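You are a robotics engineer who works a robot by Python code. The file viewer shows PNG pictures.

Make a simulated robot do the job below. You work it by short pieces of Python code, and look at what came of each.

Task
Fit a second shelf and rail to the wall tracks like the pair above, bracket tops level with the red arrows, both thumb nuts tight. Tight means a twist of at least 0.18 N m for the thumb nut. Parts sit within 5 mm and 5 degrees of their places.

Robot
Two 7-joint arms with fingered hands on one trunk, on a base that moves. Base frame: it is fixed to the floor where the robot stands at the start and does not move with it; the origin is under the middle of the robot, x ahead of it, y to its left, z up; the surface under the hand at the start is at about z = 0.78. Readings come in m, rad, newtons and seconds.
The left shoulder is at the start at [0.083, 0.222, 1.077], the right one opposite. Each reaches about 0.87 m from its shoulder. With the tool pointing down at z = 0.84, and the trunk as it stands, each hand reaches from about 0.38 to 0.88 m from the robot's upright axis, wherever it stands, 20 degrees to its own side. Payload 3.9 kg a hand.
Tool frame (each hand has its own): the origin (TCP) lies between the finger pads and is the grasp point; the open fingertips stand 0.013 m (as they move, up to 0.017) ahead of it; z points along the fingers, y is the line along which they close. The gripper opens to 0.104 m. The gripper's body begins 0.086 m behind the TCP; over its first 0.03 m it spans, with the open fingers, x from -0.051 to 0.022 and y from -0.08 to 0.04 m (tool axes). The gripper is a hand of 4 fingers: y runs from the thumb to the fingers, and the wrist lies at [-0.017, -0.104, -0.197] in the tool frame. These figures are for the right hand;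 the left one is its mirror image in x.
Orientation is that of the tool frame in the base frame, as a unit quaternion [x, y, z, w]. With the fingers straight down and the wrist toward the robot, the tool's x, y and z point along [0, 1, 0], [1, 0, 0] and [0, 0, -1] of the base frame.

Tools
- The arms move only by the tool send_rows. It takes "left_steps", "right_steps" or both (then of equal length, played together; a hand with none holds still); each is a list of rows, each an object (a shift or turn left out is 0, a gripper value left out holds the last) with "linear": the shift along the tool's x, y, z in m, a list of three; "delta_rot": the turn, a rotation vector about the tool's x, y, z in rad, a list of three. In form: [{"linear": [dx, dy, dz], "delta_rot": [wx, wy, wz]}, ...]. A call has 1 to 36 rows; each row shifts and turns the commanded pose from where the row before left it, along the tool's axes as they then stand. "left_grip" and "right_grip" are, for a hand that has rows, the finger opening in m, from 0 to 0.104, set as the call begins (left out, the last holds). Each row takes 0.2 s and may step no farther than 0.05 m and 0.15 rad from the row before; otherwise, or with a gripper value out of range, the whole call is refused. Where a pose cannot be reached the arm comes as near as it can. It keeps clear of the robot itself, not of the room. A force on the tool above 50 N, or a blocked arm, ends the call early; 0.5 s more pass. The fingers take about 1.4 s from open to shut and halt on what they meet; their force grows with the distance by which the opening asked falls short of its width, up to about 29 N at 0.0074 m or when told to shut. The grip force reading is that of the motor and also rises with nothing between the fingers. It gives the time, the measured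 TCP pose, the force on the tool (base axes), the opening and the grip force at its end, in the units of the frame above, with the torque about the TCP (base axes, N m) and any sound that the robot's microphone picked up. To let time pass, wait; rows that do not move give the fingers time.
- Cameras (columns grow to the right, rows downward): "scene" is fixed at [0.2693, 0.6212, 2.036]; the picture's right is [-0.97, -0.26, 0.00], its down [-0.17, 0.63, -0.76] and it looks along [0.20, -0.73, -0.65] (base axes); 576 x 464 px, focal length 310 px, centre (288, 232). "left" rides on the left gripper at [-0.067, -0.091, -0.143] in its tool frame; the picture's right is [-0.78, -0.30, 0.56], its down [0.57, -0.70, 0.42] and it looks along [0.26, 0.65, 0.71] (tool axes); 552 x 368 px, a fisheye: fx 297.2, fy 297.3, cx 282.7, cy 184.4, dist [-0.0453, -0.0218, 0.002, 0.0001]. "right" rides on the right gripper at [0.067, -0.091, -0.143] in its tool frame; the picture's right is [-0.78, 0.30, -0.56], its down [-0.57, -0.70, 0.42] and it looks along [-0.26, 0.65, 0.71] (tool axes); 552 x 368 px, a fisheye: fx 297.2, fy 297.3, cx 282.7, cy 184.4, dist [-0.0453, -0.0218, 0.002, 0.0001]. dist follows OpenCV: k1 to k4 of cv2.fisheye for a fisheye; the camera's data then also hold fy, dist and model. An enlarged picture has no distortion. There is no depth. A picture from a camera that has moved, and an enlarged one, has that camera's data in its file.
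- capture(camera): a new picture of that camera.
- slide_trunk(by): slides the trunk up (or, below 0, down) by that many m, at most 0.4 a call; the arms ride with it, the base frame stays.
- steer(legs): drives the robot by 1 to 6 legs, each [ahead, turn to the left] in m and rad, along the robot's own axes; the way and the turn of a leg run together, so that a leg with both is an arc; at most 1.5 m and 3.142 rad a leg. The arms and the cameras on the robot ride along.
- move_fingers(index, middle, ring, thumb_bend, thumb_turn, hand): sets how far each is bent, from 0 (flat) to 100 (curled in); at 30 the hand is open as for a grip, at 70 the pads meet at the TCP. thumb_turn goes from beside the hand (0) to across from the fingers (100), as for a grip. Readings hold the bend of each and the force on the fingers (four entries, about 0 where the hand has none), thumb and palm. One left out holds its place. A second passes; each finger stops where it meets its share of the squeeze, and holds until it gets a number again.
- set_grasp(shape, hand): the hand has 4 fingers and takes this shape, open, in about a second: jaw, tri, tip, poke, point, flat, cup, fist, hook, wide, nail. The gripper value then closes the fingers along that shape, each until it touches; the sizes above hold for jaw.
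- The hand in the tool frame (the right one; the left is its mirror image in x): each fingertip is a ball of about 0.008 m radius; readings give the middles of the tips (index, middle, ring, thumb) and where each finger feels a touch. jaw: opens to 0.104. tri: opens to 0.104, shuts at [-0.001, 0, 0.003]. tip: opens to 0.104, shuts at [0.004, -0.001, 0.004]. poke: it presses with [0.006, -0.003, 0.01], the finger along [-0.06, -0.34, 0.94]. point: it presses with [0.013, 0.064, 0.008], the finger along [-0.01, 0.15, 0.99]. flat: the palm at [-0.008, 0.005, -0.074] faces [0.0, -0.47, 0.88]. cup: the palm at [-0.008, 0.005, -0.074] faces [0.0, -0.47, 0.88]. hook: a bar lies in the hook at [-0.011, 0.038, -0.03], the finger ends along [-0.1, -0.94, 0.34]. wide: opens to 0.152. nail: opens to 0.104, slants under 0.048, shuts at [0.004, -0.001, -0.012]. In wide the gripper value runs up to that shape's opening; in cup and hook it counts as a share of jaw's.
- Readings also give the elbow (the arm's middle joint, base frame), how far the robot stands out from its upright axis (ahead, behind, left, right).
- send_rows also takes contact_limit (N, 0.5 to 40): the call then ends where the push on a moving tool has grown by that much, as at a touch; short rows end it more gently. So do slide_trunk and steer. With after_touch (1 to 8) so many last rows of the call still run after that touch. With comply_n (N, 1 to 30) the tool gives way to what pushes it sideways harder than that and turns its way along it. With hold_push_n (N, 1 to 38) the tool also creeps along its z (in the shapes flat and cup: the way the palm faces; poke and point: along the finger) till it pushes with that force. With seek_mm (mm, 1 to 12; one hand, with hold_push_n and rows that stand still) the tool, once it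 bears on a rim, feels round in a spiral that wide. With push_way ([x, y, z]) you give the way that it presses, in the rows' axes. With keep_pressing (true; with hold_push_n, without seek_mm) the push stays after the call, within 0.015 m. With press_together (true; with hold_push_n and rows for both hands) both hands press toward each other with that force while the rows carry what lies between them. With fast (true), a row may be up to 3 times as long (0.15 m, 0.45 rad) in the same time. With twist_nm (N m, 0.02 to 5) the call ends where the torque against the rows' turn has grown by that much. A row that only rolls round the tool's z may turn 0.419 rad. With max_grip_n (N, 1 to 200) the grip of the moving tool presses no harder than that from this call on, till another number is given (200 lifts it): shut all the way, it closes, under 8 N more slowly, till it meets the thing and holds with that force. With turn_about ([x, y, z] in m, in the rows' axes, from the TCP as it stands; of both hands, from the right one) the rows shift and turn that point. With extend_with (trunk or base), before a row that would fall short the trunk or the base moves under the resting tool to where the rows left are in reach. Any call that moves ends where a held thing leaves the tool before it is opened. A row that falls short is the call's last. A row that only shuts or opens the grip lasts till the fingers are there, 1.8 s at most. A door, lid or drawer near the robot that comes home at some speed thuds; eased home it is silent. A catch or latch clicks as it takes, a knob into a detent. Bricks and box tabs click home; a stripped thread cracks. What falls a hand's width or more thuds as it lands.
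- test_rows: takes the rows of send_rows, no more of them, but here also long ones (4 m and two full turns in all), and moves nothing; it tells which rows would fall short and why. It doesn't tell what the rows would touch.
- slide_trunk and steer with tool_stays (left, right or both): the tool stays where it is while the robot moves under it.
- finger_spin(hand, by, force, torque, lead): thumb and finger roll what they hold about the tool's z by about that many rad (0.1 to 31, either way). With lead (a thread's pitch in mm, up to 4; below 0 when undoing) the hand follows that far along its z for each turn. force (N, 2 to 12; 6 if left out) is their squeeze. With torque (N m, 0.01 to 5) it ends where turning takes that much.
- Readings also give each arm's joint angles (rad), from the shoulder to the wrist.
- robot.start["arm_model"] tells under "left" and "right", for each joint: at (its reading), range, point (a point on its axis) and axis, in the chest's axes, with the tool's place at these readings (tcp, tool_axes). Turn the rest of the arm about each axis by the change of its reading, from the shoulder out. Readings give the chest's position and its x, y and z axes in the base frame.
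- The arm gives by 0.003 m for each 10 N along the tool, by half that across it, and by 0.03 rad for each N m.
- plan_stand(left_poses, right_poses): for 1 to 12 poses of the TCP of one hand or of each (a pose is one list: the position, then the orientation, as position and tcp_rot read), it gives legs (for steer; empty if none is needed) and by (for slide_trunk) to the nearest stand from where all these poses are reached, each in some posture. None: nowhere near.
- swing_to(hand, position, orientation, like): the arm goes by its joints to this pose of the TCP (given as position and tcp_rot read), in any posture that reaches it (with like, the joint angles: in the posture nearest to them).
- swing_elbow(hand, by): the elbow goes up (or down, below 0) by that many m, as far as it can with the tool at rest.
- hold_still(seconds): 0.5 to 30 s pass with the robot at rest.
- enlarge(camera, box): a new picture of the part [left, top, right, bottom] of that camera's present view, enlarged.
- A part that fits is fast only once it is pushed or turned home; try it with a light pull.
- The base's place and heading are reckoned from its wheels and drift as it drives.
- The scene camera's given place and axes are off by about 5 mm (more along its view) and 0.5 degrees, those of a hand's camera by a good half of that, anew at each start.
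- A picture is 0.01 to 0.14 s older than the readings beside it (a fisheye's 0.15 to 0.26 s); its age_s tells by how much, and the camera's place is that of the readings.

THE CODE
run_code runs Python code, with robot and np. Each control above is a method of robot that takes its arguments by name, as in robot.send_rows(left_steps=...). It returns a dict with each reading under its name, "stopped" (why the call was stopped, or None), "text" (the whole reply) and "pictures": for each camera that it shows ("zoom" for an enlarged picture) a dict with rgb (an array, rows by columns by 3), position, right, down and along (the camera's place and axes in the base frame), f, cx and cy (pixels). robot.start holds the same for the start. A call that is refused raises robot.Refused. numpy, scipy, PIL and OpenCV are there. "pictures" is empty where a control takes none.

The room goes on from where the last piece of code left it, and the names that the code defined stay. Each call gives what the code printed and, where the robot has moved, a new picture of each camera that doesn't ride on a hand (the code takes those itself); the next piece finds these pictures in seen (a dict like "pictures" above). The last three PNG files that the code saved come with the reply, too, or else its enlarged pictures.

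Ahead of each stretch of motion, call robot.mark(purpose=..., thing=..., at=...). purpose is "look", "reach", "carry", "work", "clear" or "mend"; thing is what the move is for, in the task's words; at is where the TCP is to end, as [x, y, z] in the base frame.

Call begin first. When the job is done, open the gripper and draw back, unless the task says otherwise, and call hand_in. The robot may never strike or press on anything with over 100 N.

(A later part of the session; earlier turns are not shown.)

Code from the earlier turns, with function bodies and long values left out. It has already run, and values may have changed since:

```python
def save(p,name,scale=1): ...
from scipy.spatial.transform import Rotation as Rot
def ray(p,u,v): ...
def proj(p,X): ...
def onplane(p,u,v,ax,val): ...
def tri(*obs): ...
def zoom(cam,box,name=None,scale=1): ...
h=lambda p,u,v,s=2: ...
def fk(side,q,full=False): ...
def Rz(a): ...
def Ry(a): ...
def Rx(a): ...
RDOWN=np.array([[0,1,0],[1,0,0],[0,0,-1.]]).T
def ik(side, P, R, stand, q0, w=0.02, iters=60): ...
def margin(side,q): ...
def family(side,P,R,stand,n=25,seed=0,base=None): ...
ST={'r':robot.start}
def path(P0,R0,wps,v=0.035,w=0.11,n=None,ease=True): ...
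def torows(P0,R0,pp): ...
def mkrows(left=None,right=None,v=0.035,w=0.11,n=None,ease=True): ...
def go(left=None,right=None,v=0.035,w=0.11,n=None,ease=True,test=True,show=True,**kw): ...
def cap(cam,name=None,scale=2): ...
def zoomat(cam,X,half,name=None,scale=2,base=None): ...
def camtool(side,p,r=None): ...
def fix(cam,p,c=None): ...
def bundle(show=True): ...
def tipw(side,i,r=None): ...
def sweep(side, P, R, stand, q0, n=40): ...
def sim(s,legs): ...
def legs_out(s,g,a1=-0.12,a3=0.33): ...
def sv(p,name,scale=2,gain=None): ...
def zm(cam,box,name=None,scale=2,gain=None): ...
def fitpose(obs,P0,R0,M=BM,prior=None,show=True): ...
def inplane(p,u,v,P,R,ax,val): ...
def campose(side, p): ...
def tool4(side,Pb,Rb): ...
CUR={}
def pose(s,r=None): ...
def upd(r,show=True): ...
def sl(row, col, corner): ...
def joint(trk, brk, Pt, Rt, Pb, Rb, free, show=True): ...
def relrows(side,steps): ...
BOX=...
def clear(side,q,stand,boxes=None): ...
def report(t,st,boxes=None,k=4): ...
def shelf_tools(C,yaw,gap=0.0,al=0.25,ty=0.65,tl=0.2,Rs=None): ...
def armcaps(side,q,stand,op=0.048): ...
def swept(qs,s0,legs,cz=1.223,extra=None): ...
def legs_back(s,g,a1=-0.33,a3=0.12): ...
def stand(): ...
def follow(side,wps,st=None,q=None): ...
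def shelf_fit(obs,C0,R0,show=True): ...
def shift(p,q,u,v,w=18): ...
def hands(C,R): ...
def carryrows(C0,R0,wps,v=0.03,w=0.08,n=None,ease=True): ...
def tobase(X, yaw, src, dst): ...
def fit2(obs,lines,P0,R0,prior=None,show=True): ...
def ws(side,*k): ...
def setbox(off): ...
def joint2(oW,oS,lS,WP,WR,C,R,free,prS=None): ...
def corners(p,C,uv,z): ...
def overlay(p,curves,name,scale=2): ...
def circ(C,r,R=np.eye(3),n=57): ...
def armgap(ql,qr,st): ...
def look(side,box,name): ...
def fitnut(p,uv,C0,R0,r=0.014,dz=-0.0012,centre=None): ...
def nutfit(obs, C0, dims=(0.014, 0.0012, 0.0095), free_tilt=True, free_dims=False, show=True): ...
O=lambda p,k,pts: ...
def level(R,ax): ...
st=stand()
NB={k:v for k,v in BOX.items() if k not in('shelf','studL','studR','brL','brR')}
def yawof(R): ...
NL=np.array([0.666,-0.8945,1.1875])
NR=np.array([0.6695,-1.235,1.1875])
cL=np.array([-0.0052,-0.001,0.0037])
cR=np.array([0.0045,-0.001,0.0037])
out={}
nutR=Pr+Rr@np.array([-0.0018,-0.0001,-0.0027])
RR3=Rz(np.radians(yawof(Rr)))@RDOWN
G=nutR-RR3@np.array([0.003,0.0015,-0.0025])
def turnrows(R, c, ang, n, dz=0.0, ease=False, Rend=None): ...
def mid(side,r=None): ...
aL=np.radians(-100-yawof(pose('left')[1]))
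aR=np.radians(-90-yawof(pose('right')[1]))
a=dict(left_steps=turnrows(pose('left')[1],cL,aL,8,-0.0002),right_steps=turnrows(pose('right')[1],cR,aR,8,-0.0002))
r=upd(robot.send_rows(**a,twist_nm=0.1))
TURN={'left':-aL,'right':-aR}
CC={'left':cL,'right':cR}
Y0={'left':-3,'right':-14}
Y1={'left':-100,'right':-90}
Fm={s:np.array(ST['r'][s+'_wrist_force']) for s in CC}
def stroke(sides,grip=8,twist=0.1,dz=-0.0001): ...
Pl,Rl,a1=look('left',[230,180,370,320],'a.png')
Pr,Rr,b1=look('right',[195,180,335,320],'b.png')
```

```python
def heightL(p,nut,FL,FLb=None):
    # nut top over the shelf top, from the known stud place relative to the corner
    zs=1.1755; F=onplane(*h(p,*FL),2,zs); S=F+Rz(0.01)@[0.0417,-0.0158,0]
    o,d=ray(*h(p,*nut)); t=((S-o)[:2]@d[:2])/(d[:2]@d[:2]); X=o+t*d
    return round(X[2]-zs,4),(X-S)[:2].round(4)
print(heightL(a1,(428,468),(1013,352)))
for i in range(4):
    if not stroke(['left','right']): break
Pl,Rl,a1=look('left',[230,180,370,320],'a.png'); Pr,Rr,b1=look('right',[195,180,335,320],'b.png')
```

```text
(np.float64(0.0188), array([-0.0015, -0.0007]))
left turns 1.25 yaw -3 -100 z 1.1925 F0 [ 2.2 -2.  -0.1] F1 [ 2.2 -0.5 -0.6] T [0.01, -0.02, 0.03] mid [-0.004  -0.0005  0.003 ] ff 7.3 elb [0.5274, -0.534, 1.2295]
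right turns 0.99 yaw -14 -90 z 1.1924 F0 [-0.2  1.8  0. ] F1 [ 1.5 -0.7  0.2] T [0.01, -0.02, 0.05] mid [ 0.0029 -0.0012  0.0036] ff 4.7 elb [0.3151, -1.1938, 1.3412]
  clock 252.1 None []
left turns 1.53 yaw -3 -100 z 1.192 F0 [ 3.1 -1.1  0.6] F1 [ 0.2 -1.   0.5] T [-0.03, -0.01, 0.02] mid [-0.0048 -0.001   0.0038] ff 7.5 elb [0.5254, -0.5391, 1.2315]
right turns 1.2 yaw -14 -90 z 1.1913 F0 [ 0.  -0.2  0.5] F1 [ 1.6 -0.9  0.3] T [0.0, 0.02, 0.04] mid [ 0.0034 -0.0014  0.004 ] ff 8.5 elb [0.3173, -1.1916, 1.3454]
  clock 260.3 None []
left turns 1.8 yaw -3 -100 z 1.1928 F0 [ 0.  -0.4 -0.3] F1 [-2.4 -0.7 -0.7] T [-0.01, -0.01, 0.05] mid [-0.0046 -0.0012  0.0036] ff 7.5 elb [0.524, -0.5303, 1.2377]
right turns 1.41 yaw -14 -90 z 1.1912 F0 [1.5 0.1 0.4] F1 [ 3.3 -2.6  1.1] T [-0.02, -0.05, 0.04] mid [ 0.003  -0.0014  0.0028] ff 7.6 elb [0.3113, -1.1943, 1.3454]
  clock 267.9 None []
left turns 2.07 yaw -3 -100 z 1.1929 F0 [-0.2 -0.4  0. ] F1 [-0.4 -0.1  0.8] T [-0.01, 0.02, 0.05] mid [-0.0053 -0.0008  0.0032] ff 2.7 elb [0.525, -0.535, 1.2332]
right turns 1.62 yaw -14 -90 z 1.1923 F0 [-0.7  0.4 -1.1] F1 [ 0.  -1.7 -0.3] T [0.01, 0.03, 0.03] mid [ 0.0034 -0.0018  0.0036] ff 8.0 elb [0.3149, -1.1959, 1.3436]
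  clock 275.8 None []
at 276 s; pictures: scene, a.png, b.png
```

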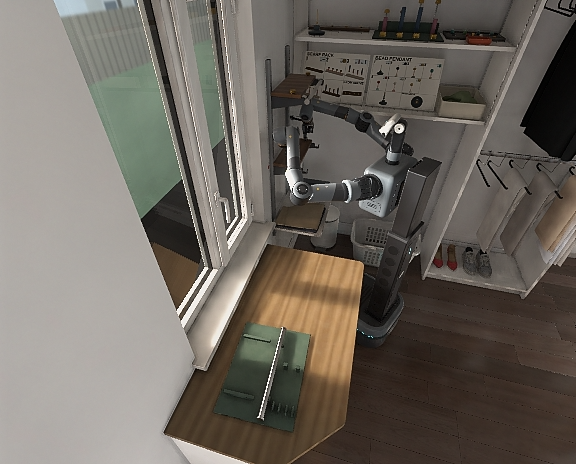

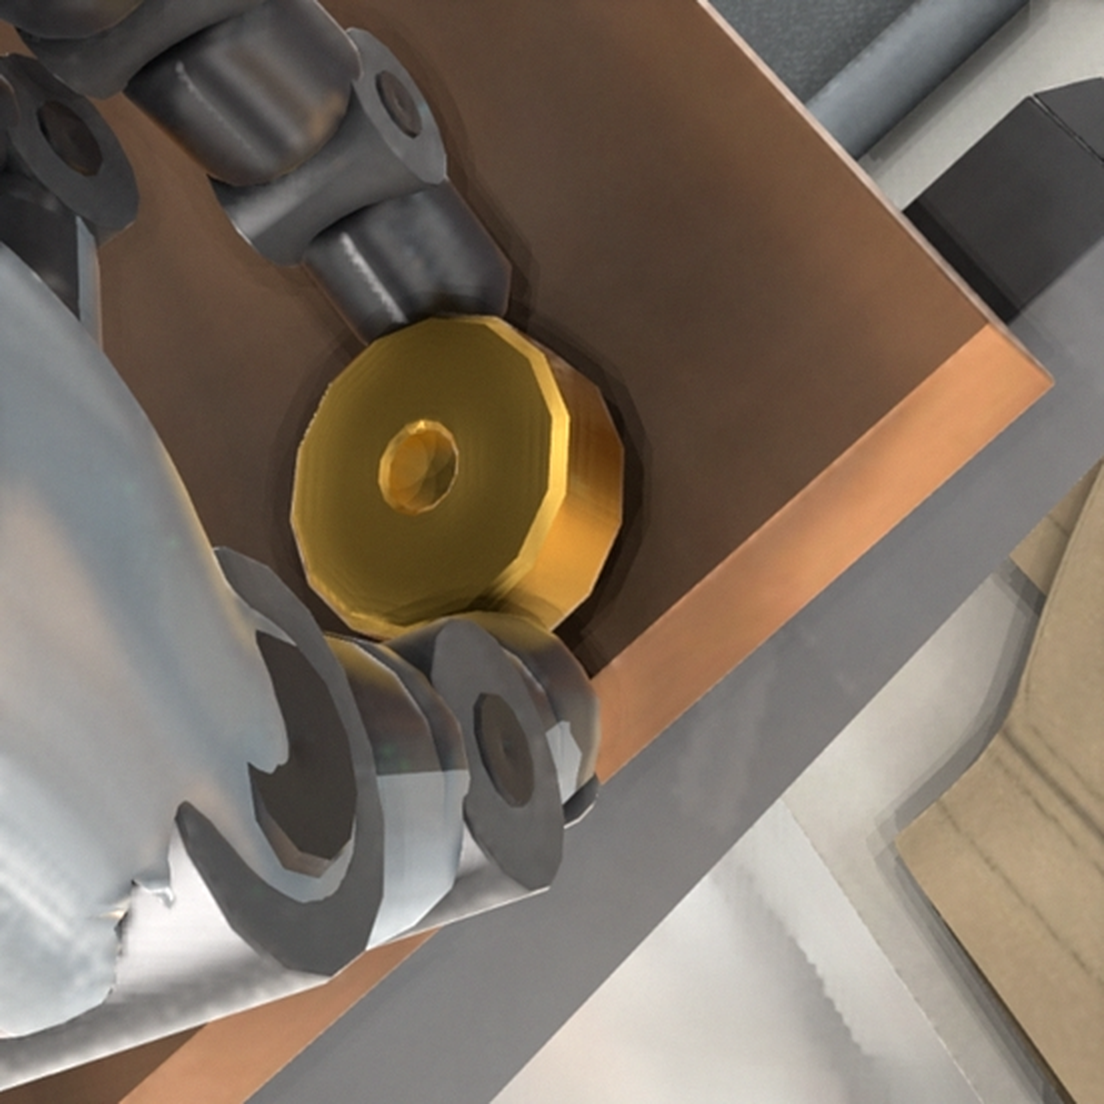

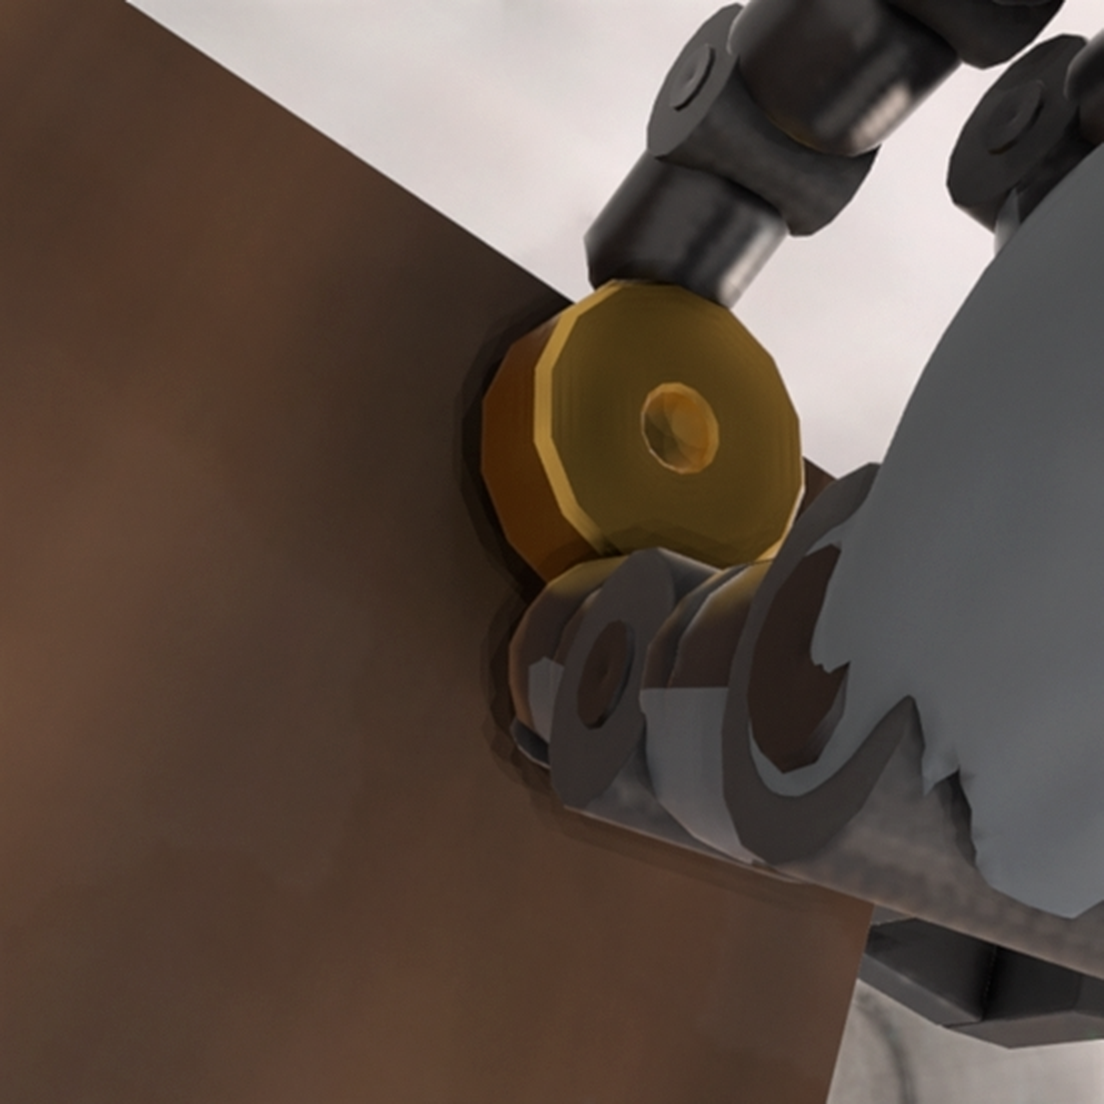

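```python
print(heightL(a1,(419,467),(988,324)))
for i in range(5):
    if not stroke(['left','right'],grip=12,dz=-0.0002): break
Pl,Rl,a1=look('left',[230,180,370,320],'a.png'); Pr,Rr,b1=look('right',[195,180,335,320],'b.png')
```

```text
(np.float64(0.017), array([0.0003, 0.0002]))
left turns 2.34 yaw -3 -100 z 1.1933 F0 [ 0.6 -1.   0.4] F1 [ 1.3 -0.5  2.1] T [0.01, -0.03, 0.03] mid [-0.0048 -0.0007  0.0028] ff 10.4 elb [0.5249, -0.5293, 1.2406]
right turns 1.83 yaw -14 -90 z 1.1928 F0 [ 0.5 -0.2 -0.2] F1 [ 1.2 -1.8  0.2] T [-0.04, 0.0, 0.04] mid [ 0.0037 -0.0027  0.0035] ff 11.7 elb [0.3142, -1.1889, 1.3469]
  clock 284.8 None []
left turns 2.61 yaw -3 -100 z 1.1912 F0 [ 2.5 -1.5  1. ] F1 [ 2.1 -0.7  0.4] T [-0.02, -0.03, 0.02] mid [-0.0032 -0.0016  0.0029] ff 4.6 elb [0.5233, -0.5284, 1.2401]
right turns 2.04 yaw -14 -90 z 1.1927 F0 [ 0.   1.7 -0.3] F1 [-1.2 -1.9  1.7] T [-0.02, 0.03, 0.05] mid [ 0.0032 -0.002   0.003 ] ff 11.8 elb [0.3113, -1.1947, 1.3453]
  clock 293.9 None []
left turns 2.88 yaw -3 -100 z 1.1918 F0 [ 0.  -0.8  0.2] F1 [ 0.8 -1.4  1. ] T [-0.05, 0.03, 0.05] mid [-0.004  -0.0003  0.003 ] ff 11.1 elb [0.5235, -0.5308, 1.2431]
right turns 2.25 yaw -14 -90 z 1.1917 F0 [0.2 0.2 0.5] F1 [ 2.6 -1.2  1.4] T [-0.05, -0.02, 0.03] mid [ 0.0045 -0.0016  0.0034] ff 12.3 elb [0.3088, -1.1901, 1.3425]
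  clock 301.9 None []
left turns 3.15 yaw -3 -100 z 1.1915 F0 [ 1.7 -1.1  0.3] F1 [ 2.  -0.6  0.6] T [-0.01, -0.03, 0.05] mid [-0.0052 -0.0013  0.0036] ff 9.6 elb [0.5247, -0.5283, 1.2433]
right turns 2.47 yaw -14 -90 z 1.193 F0 [0.4 0.6 0.1] F1 [-0.8  0.1 -0.6] T [-0.03, 0.01, -0.02] mid [ 0.0038 -0.0013  0.0039] ff 10.3 elb [0.3156, -1.1931, 1.3459]
  clock 310.5 None []
left turns 3.42 yaw -3 -100 z 1.1908 F0 [2.1 0.1 0.2] F1 [-0.5 -2.2 -1.9] T [-0.02, 0.0, 0.01] mid [-0.0047 -0.002   0.0039] ff 11.5 elb [0.5264, -0.5275, 1.2487]
right turns 2.68 yaw -14 -90 z 1.1911 F0 [ 0.3 -0.3 -2.4] F1 [ 0.4 -0.3 -0.4] T [-0.06, 0.0, 0.05] mid [ 0.0036 -0.0013  0.0036] ff 11.9 elb [0.3144, -1.1928, 1.3439]
  clock 320.0 None []
at 320 s; pictures: scene, a.png, b.png
```

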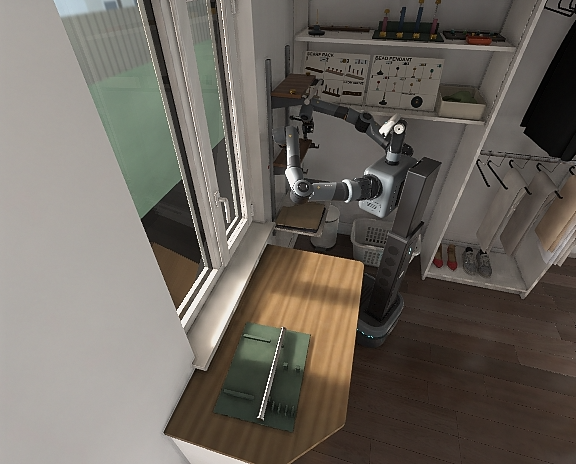

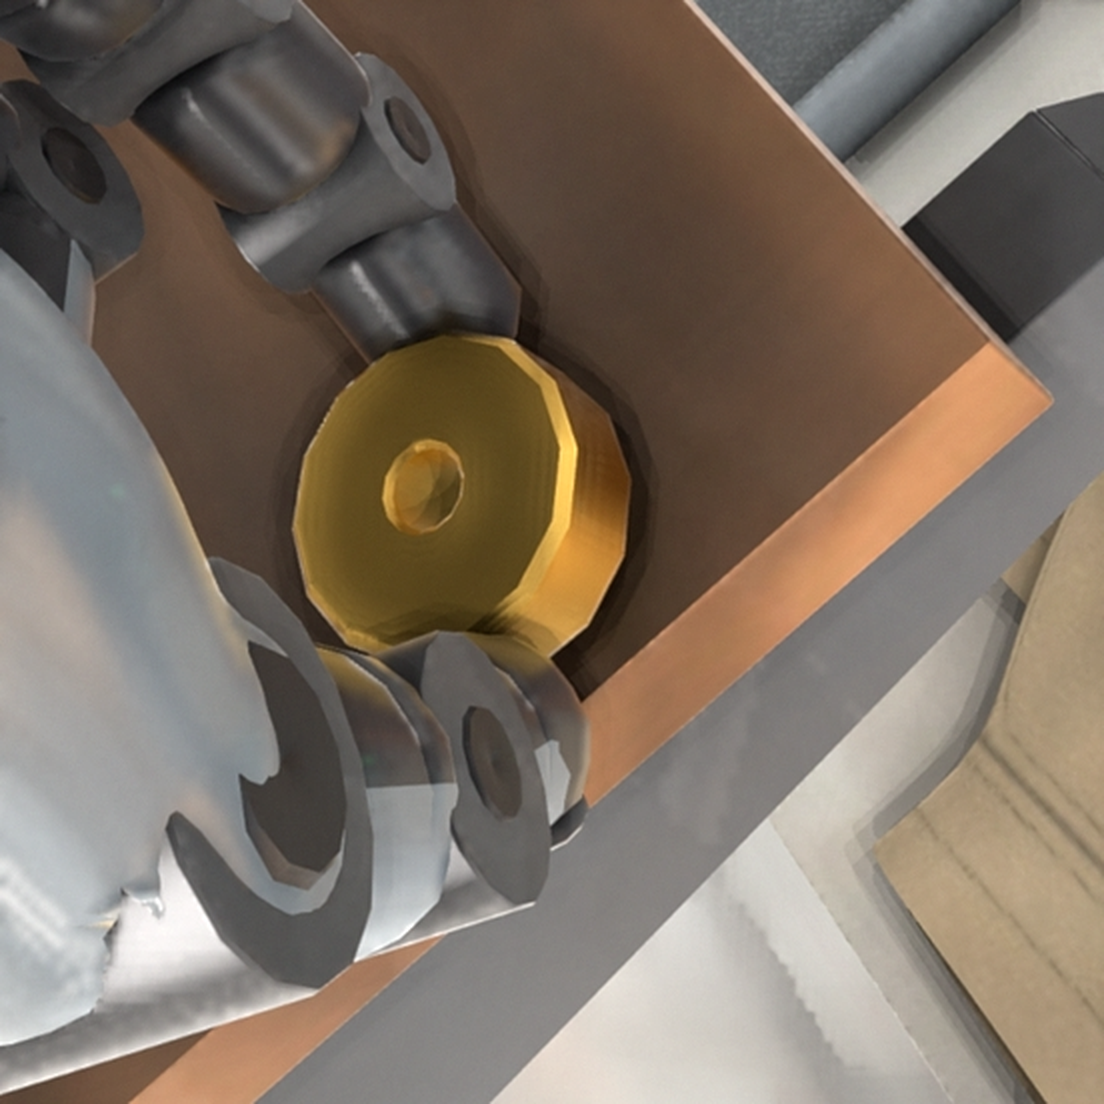

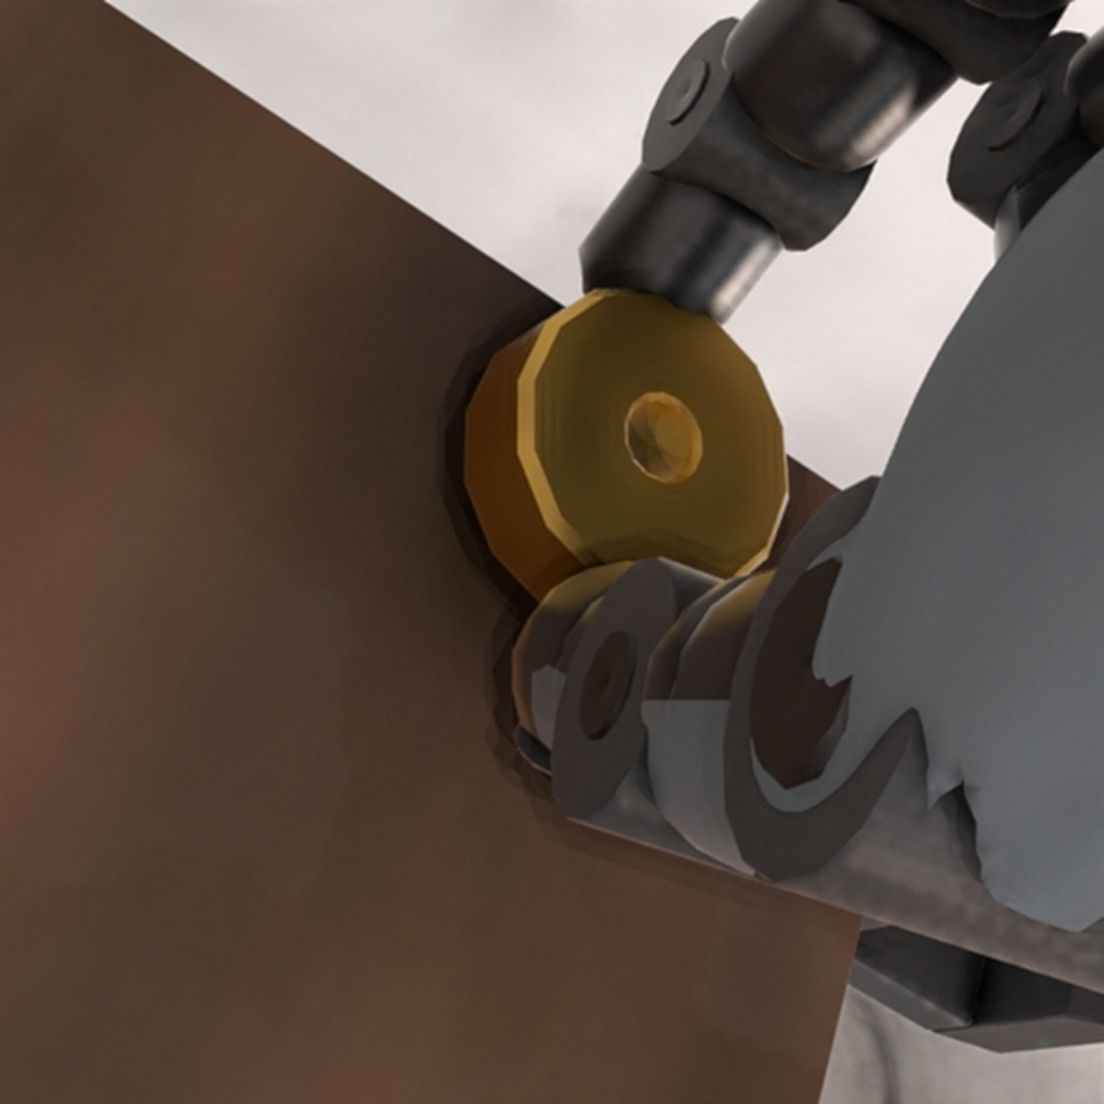

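```python
print(heightL(a1,(424,486),(989,344)))
pl=fix('left',cap('left','a.png')); u,v=proj(pl,[0.6695,-1.235,1.187]); print(u,v)
_,_,a4=look('left',[int(u-30),max(0,int(v-30)),int(u+30),max(4,int(v+30))],'b.png')
```

```text
(np.float64(0.0156), array([0.0001, 0.    ]))
187.79499718681257 78.57586580567848
at 320 s; pictures: a.png, b.png
```

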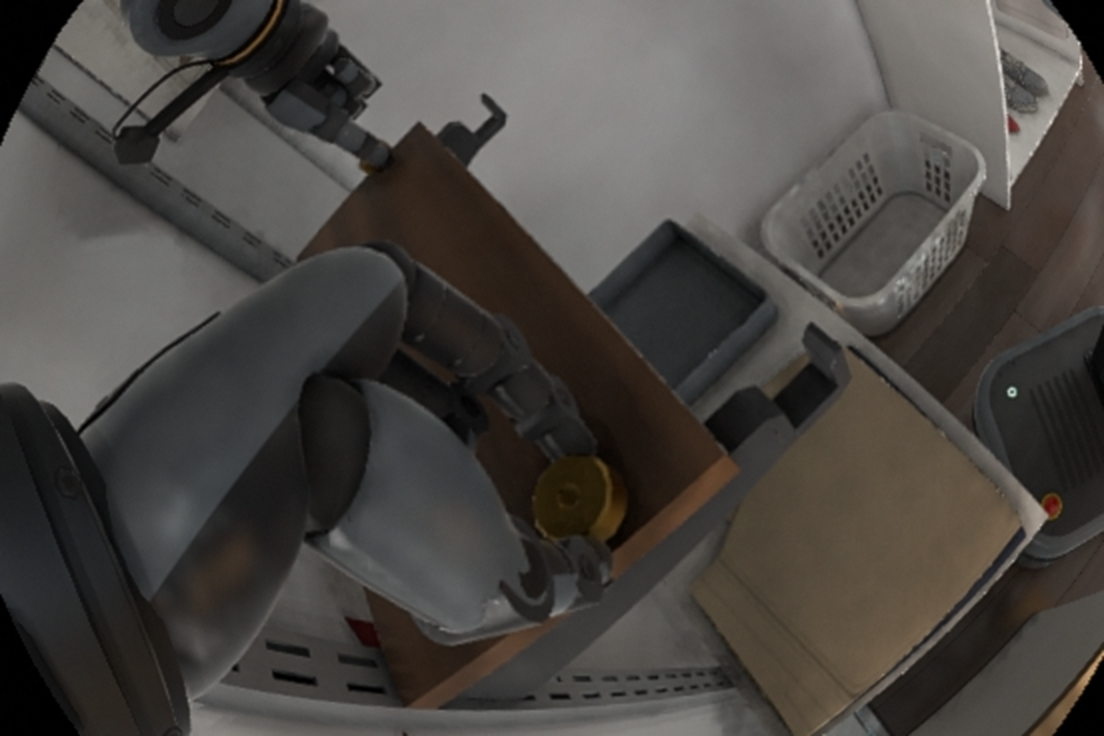

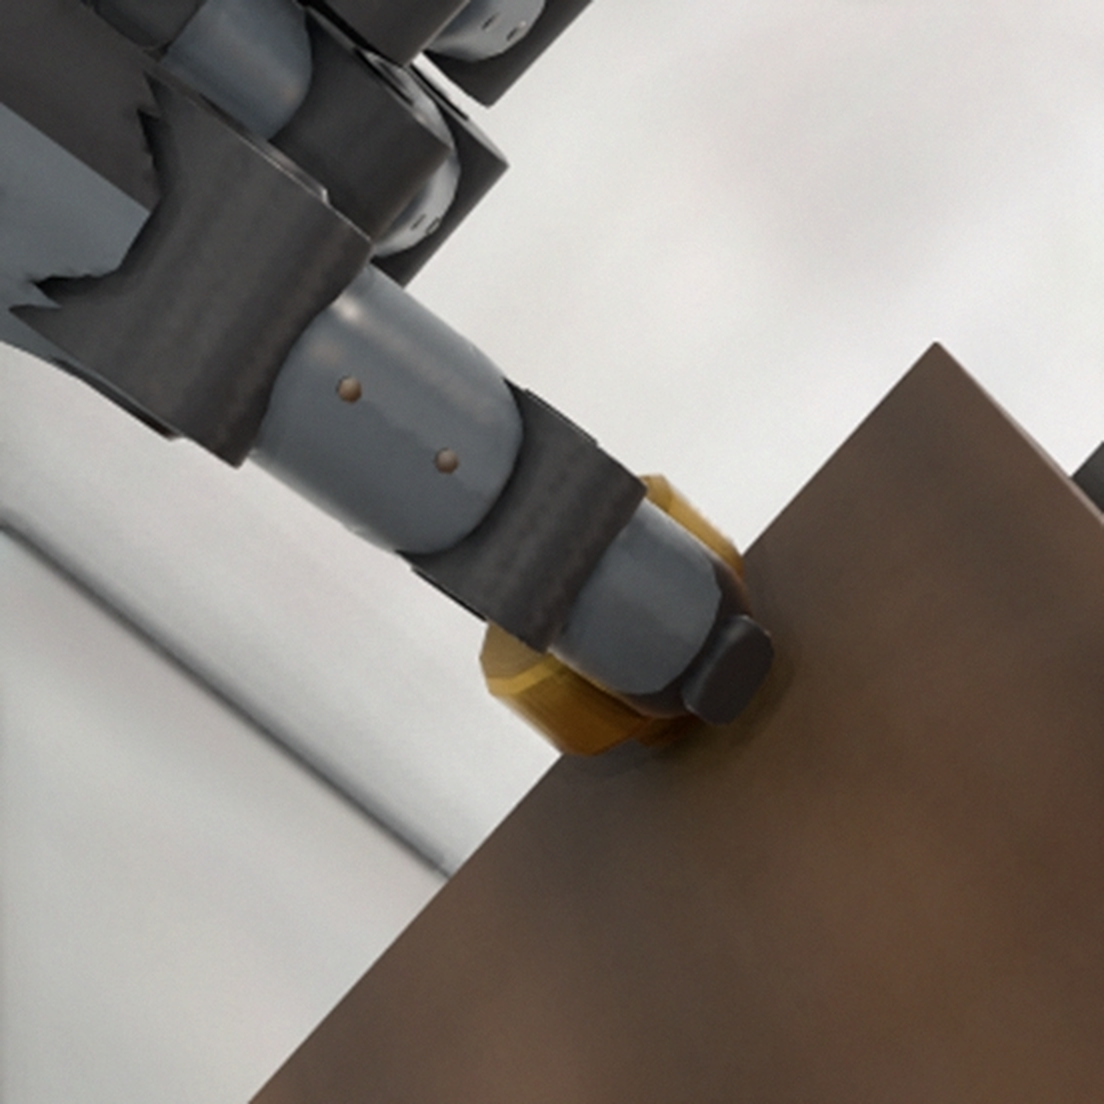

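```python
for i in range(3):
    if not stroke(['left','right'],grip=18,dz=0.0): break
print(ST['r']['text'].split('\n')[-1])
Pl,Rl,a1=look('left',[230,180,370,320],'a.png'); Pr,Rr,b1=look('right',[195,180,335,320],'b.png')
```

```text
left turns 3.69 yaw -3 -100 z 1.1915 F0 [ 2.5  0.2 -0.8] F1 [ 1.8  0.  -0.1] T [0.03, -0.03, 0.01] mid [-0.005   0.0003  0.0029] ff 10.2 elb [0.5249, -0.5274, 1.2496]
right turns 2.89 yaw -14 -90 z 1.1927 F0 [-1.5  1.3  0.2] F1 [-1.2 -0.7  0.3] T [-0.05, 0.01, 0.03] mid [ 0.0044 -0.0019  0.0039] ff 10.7 elb [0.3136, -1.1929, 1.346]
  clock 328.8 None []
left turns 3.96 yaw -3 -100 z 1.1908 F0 [ 2.1 -0.2  0.6] F1 [ 4.4 -2.9  0.4] T [0.02, -0.02, 0.0] mid [-0.0057 -0.0014  0.0031] ff 16.4 elb [0.5238, -0.5267, 1.2505]
right turns 3.1 yaw -14 -90 z 1.1928 F0 [1.3 2.1 0.5] F1 [1.3 0.6 1.8] T [0.02, 0.0, 0.02] mid [ 0.003  -0.0014  0.003 ] ff 16.6 elb [0.3146, -1.1965, 1.3465]
  clock 337.7 None []
left turns 4.22 yaw -3 -100 z 1.1906 F0 [ 2.  -2.4 -0.7] F1 [-2.   0.8  0.6] T [-0.02, 0.05, 0.07] mid [-0.0036 -0.001   0.003 ] ff 18.0 elb [0.5226, -0.5271, 1.2486]
right turns 3.31 yaw -14 -90 z 1.1926 F0 [ 2.6 -0.1  0.4] F1 [ 4.3 -0.3 -0.2] T [-0.04, -0.01, 0.06] mid [ 0.0039 -0.0024  0.0033] ff 18.7 elb [0.314, -1.1913, 1.3483]
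  clock 346.8 None []
chest axes: [[0.8997, -0.4365, -0.0005], [0.4365, 0.8997, 0.0], [0.0005, -0.0002, 1.0]]
at 347 s; pictures: scene, a.png, b.png
```

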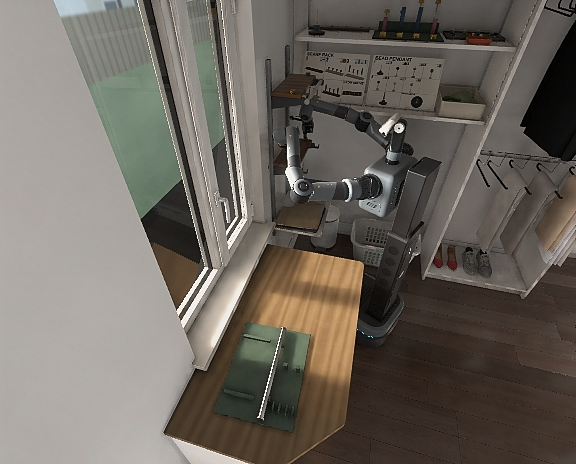

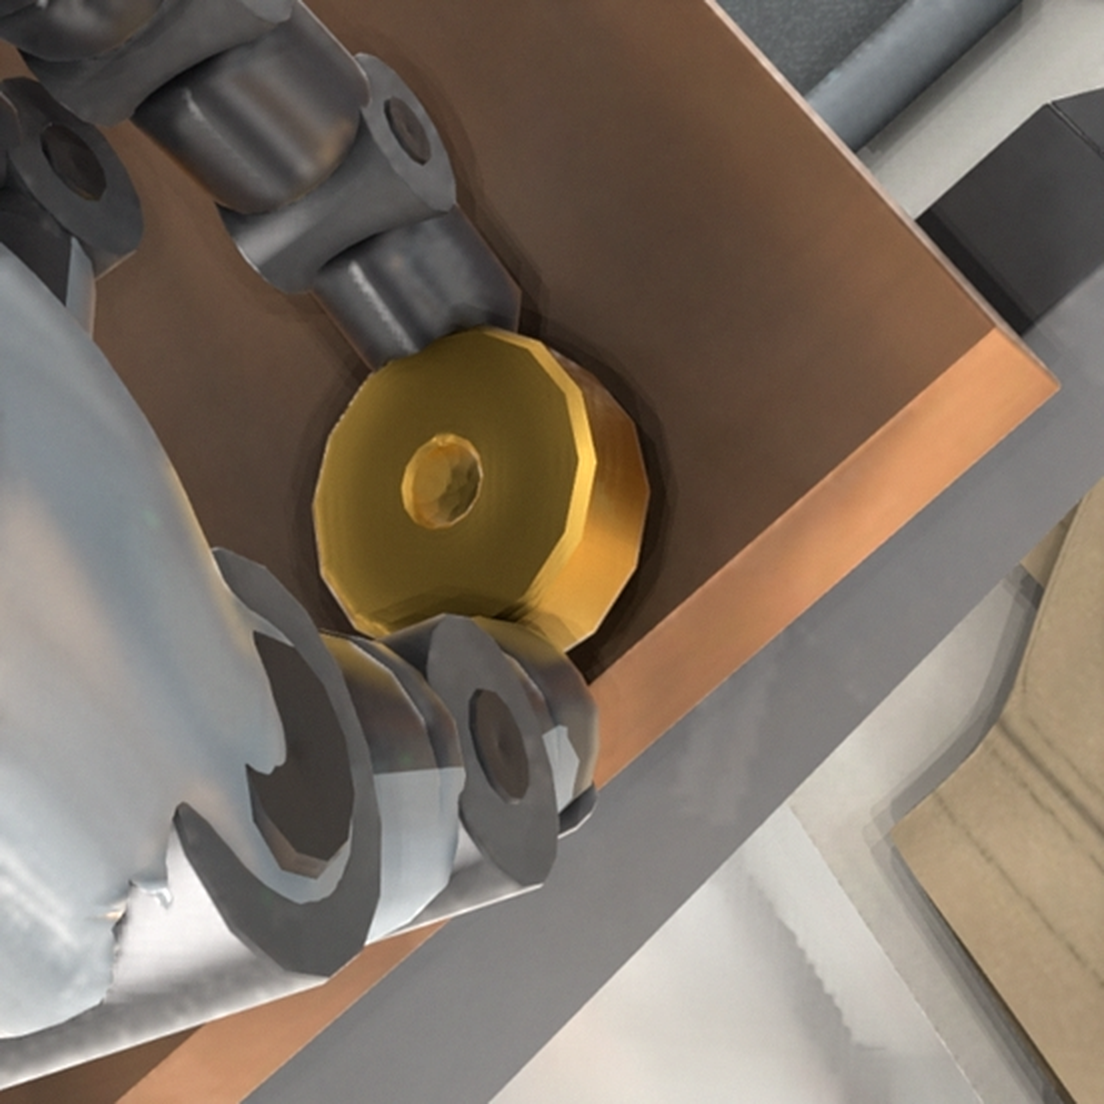

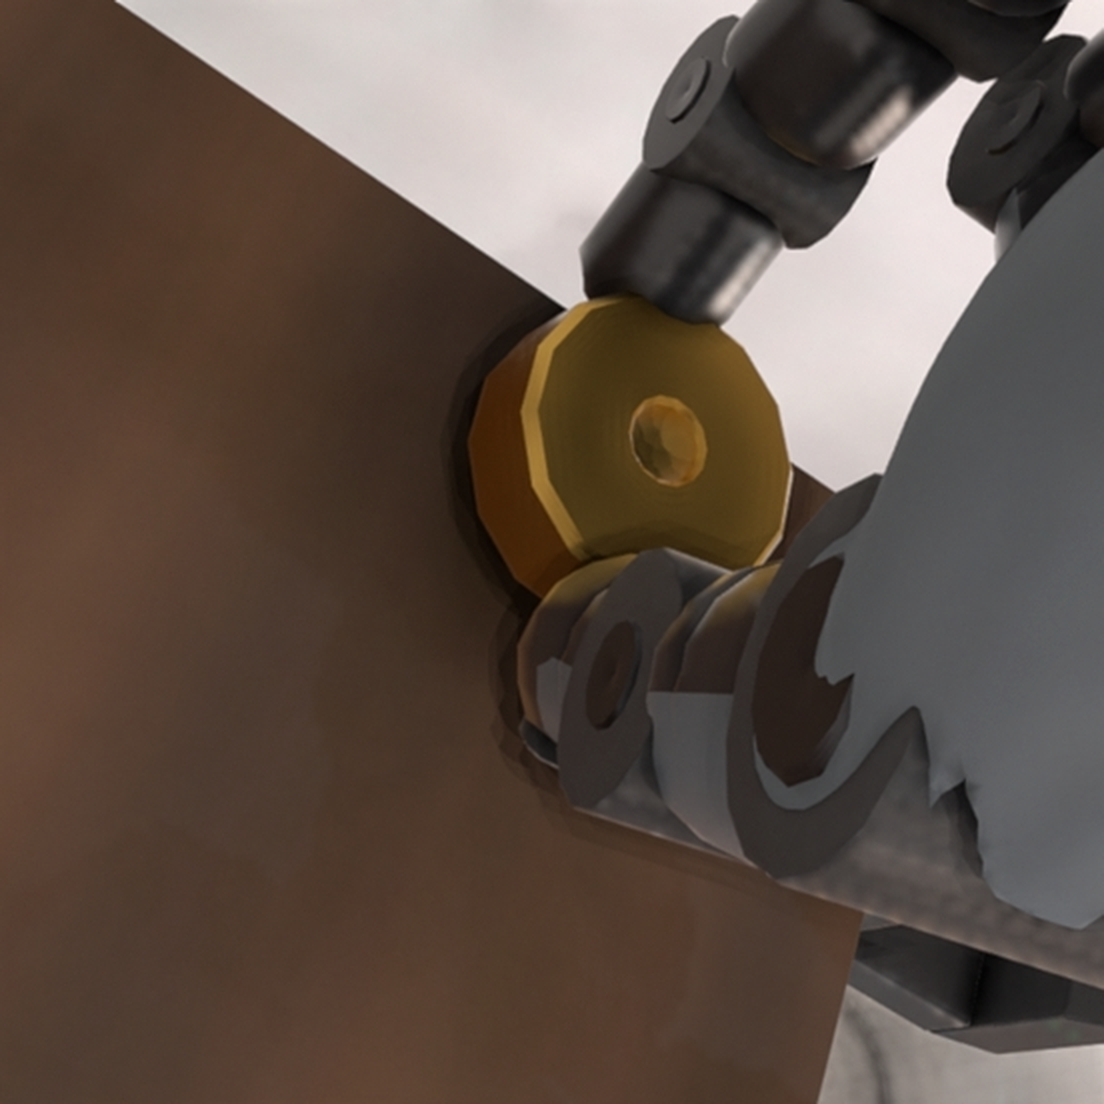

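```python
print(heightL(a1,(442,481),(995,328)))
a4old=a4
pl=fix('left',cap('left')); u,v=proj(pl,[0.6695,-1.235,1.187]); print(u,v)
_,_,a4=look('left',[int(u-30),max(0,int(v-30)),int(u+30),max(4,int(v+30))],'b.png')
```

```text
(np.float64(0.0142), array([0.0001, 0.    ]))
188.29126974001275 78.55137677857684
at 347 s; pictures: b.png
```

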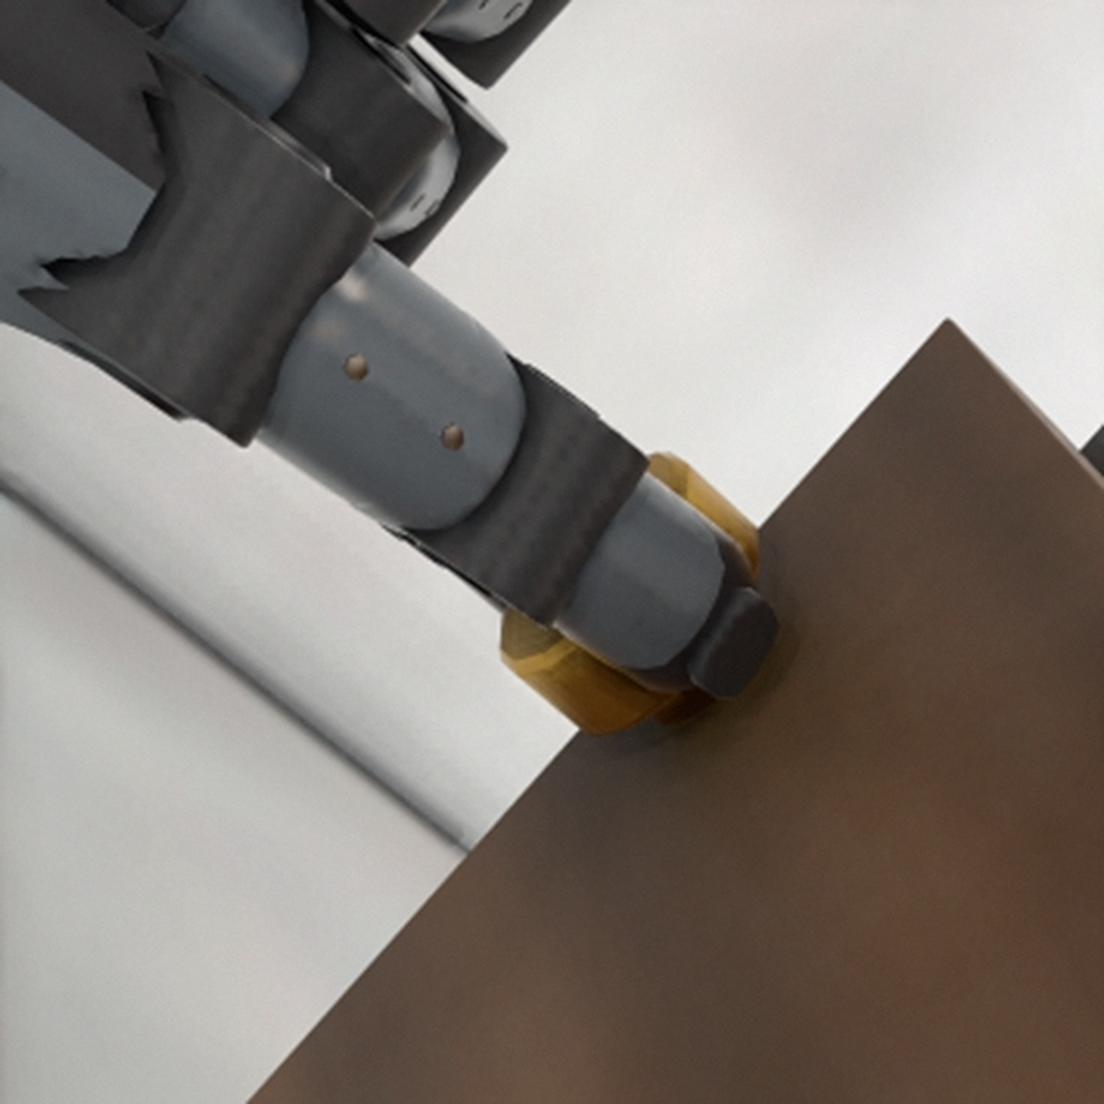

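```python
for i in range(3):
    if not stroke(['left','right'],grip=18,dz=-0.0003): break
print(ST['r']['text'].split('\n')[-1])
Pl,Rl,a1=look('left',[230,180,370,320],'a.png'); Pr,Rr,b1=look('right',[195,180,335,320],'b.png')
```

```text
left turns 4.36 yaw -3 -51 z 1.1914 F0 [-0.7 -1.   0. ] F1 [-0.8  1.  -0.2] T [-0.05, -0.02, 0.17] mid [-0.0034 -0.0001  0.0024] ff 15.2 elb [0.4936, -0.4874, 1.2785]
right turns 3.41 yaw -14 -52 z 1.1922 F0 [ 1.3  1.5 -0.4] F1 [ 2.7  0.4 -0.1] T [0.01, -0.03, 0.04] mid [ 0.0036 -0.0014  0.0032] ff 18.8 elb [0.2606, -1.2583, 1.3426]
  clock 354.3 stopped in row 7 (left hand): the torque grew by the amount asked; the commanded pose is now the measured one []
stopped in row 7 (left hand): the torque grew by the amount asked; the commanded pose is now the measured one
at 354 s; pictures: scene, a.png, b.png
```

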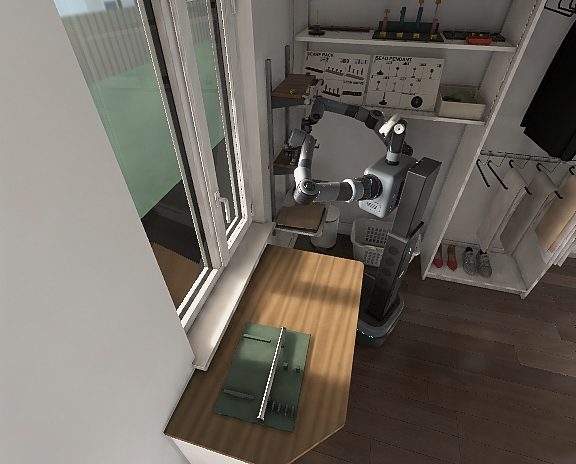

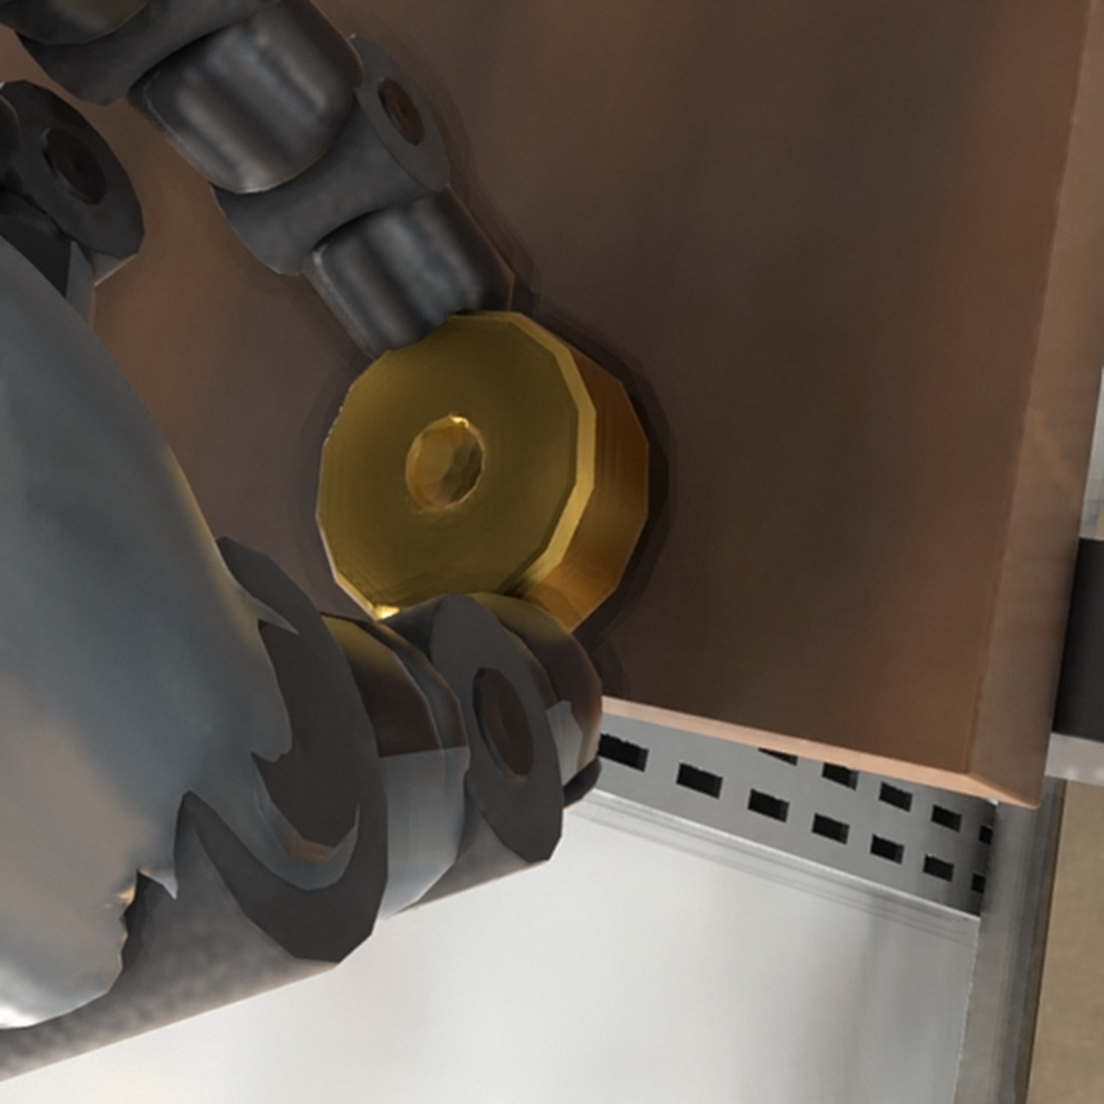

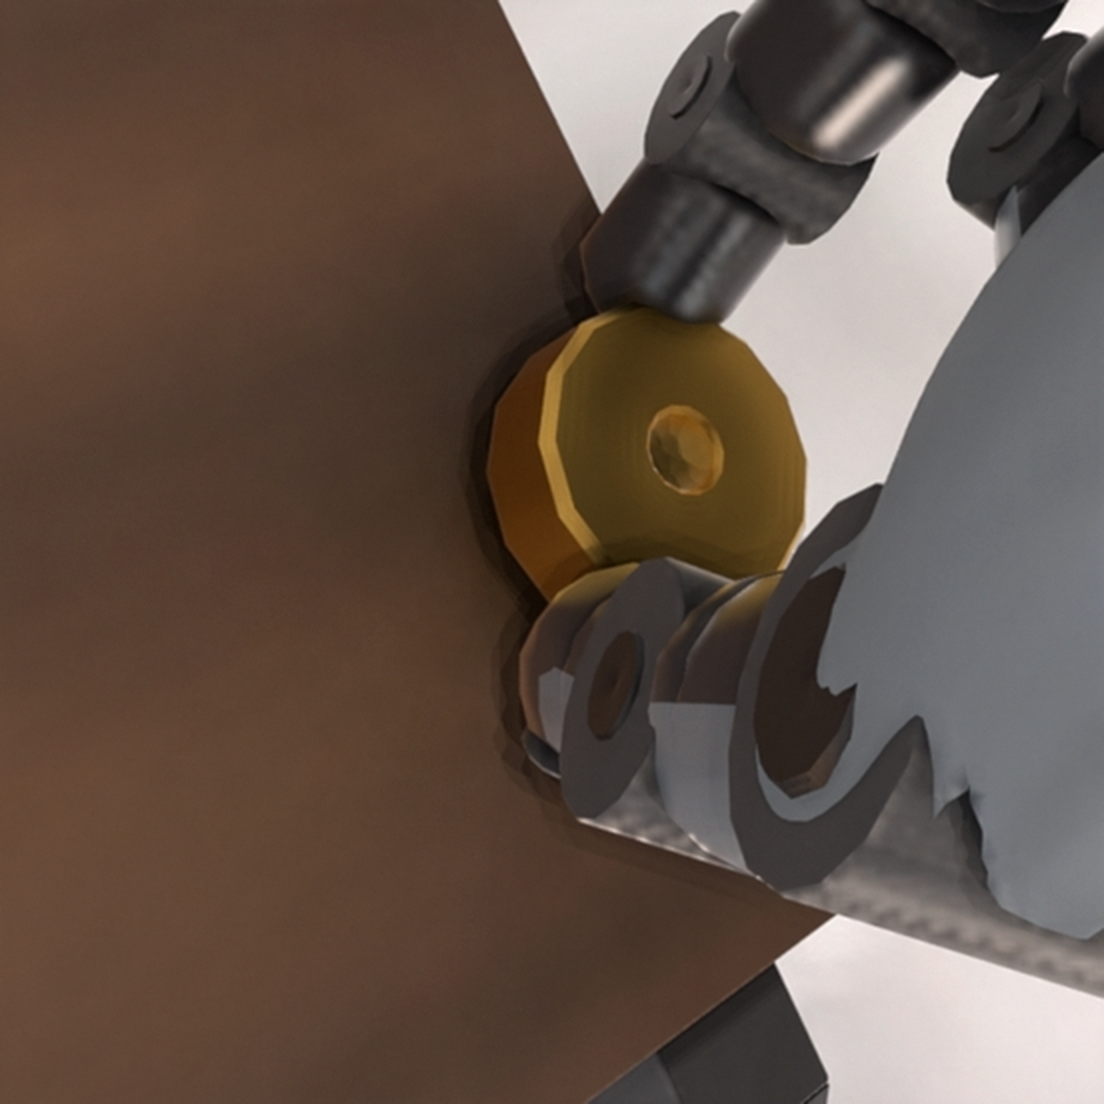

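```python
def tz(side,r=None):
    r=r or ST['r']; P,R=pose(side,r); c=R@CC[side]
    return round(float(np.array(r[side+'_ft_torque'])[2]-np.cross(c,np.array(r[side+'_wrist_force']))[2]),3)
y={s:yawof(pose(s)[1]) for s in CC}
a={s+'_steps':turnrows(pose(s)[1],CC[s],np.radians(e-y[s]),12) for s,e in (('left',-92),('right',-90))}
r=upd(robot.send_rows(**a,twist_nm=0.1,max_grip_n=25))
print({s:(round(yawof(pose(s)[1]),1),tz(s)) for s in CC},[l for l in r['text'].split('\n') if 'sound' in l])
Pl,Rl,a1=look('left',[230,180,370,320],'a.png'); Pr,Rr,b1=look('right',[195,180,335,320],'b.png')
```

```text
stopped: stopped in row 4 (left hand): the torque grew by the amount asked; the commanded pose is now the measured one | clock 355.6 | base [0.0951, -0.8244, -0.45] chest [0.0947, -0.8225, 1.2127]
  left [0.6708, -0.8928, 1.1903] [0.968, 0.25, 0.002, 0.003] F [-1.3, 1.8, 0.3] T [0.04, -0.01, 0.27] open 0.0224 gf 24.7 ff [22.3, 0.0, 0.0, 0.1, 24.1, 0.0]
     q [1.162, 1.48, -0.682, 2.096, 1.674, -1.232, 0.349] elbow [0.496, -0.487, 1.2726]
  right [0.669, -1.2348, 1.1916] [0.969, 0.245, 0.009, 0.001] F [3.6, 1.1, 1.2] T [-0.03, -0.02, 0.12] open 0.019 gf 24.2 ff [23.8, 0.1, 0.0, 0.1, 20.9, 0.1]
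     q [1.843, 0.799, -1.395, 1.058, -1.873, 1.555, -1.909] elbow [0.2735, -1.2447, 1.3429]
  extra: ["left joints allow a turn about the tool's z of: [2.443, -3.142]", "right joints allow a turn about the tool's z of: [0.873, -0.873]", 'stopped in row 4 (left hand): the torque grew by the amount asked; the commanded pose is now the measured one']
{'left': (np.float64(-61.0), 0.281), 'right': (np.float64(-61.6), 0.127)} []
at 356 s; pictures: scene, a.png, b.png
```

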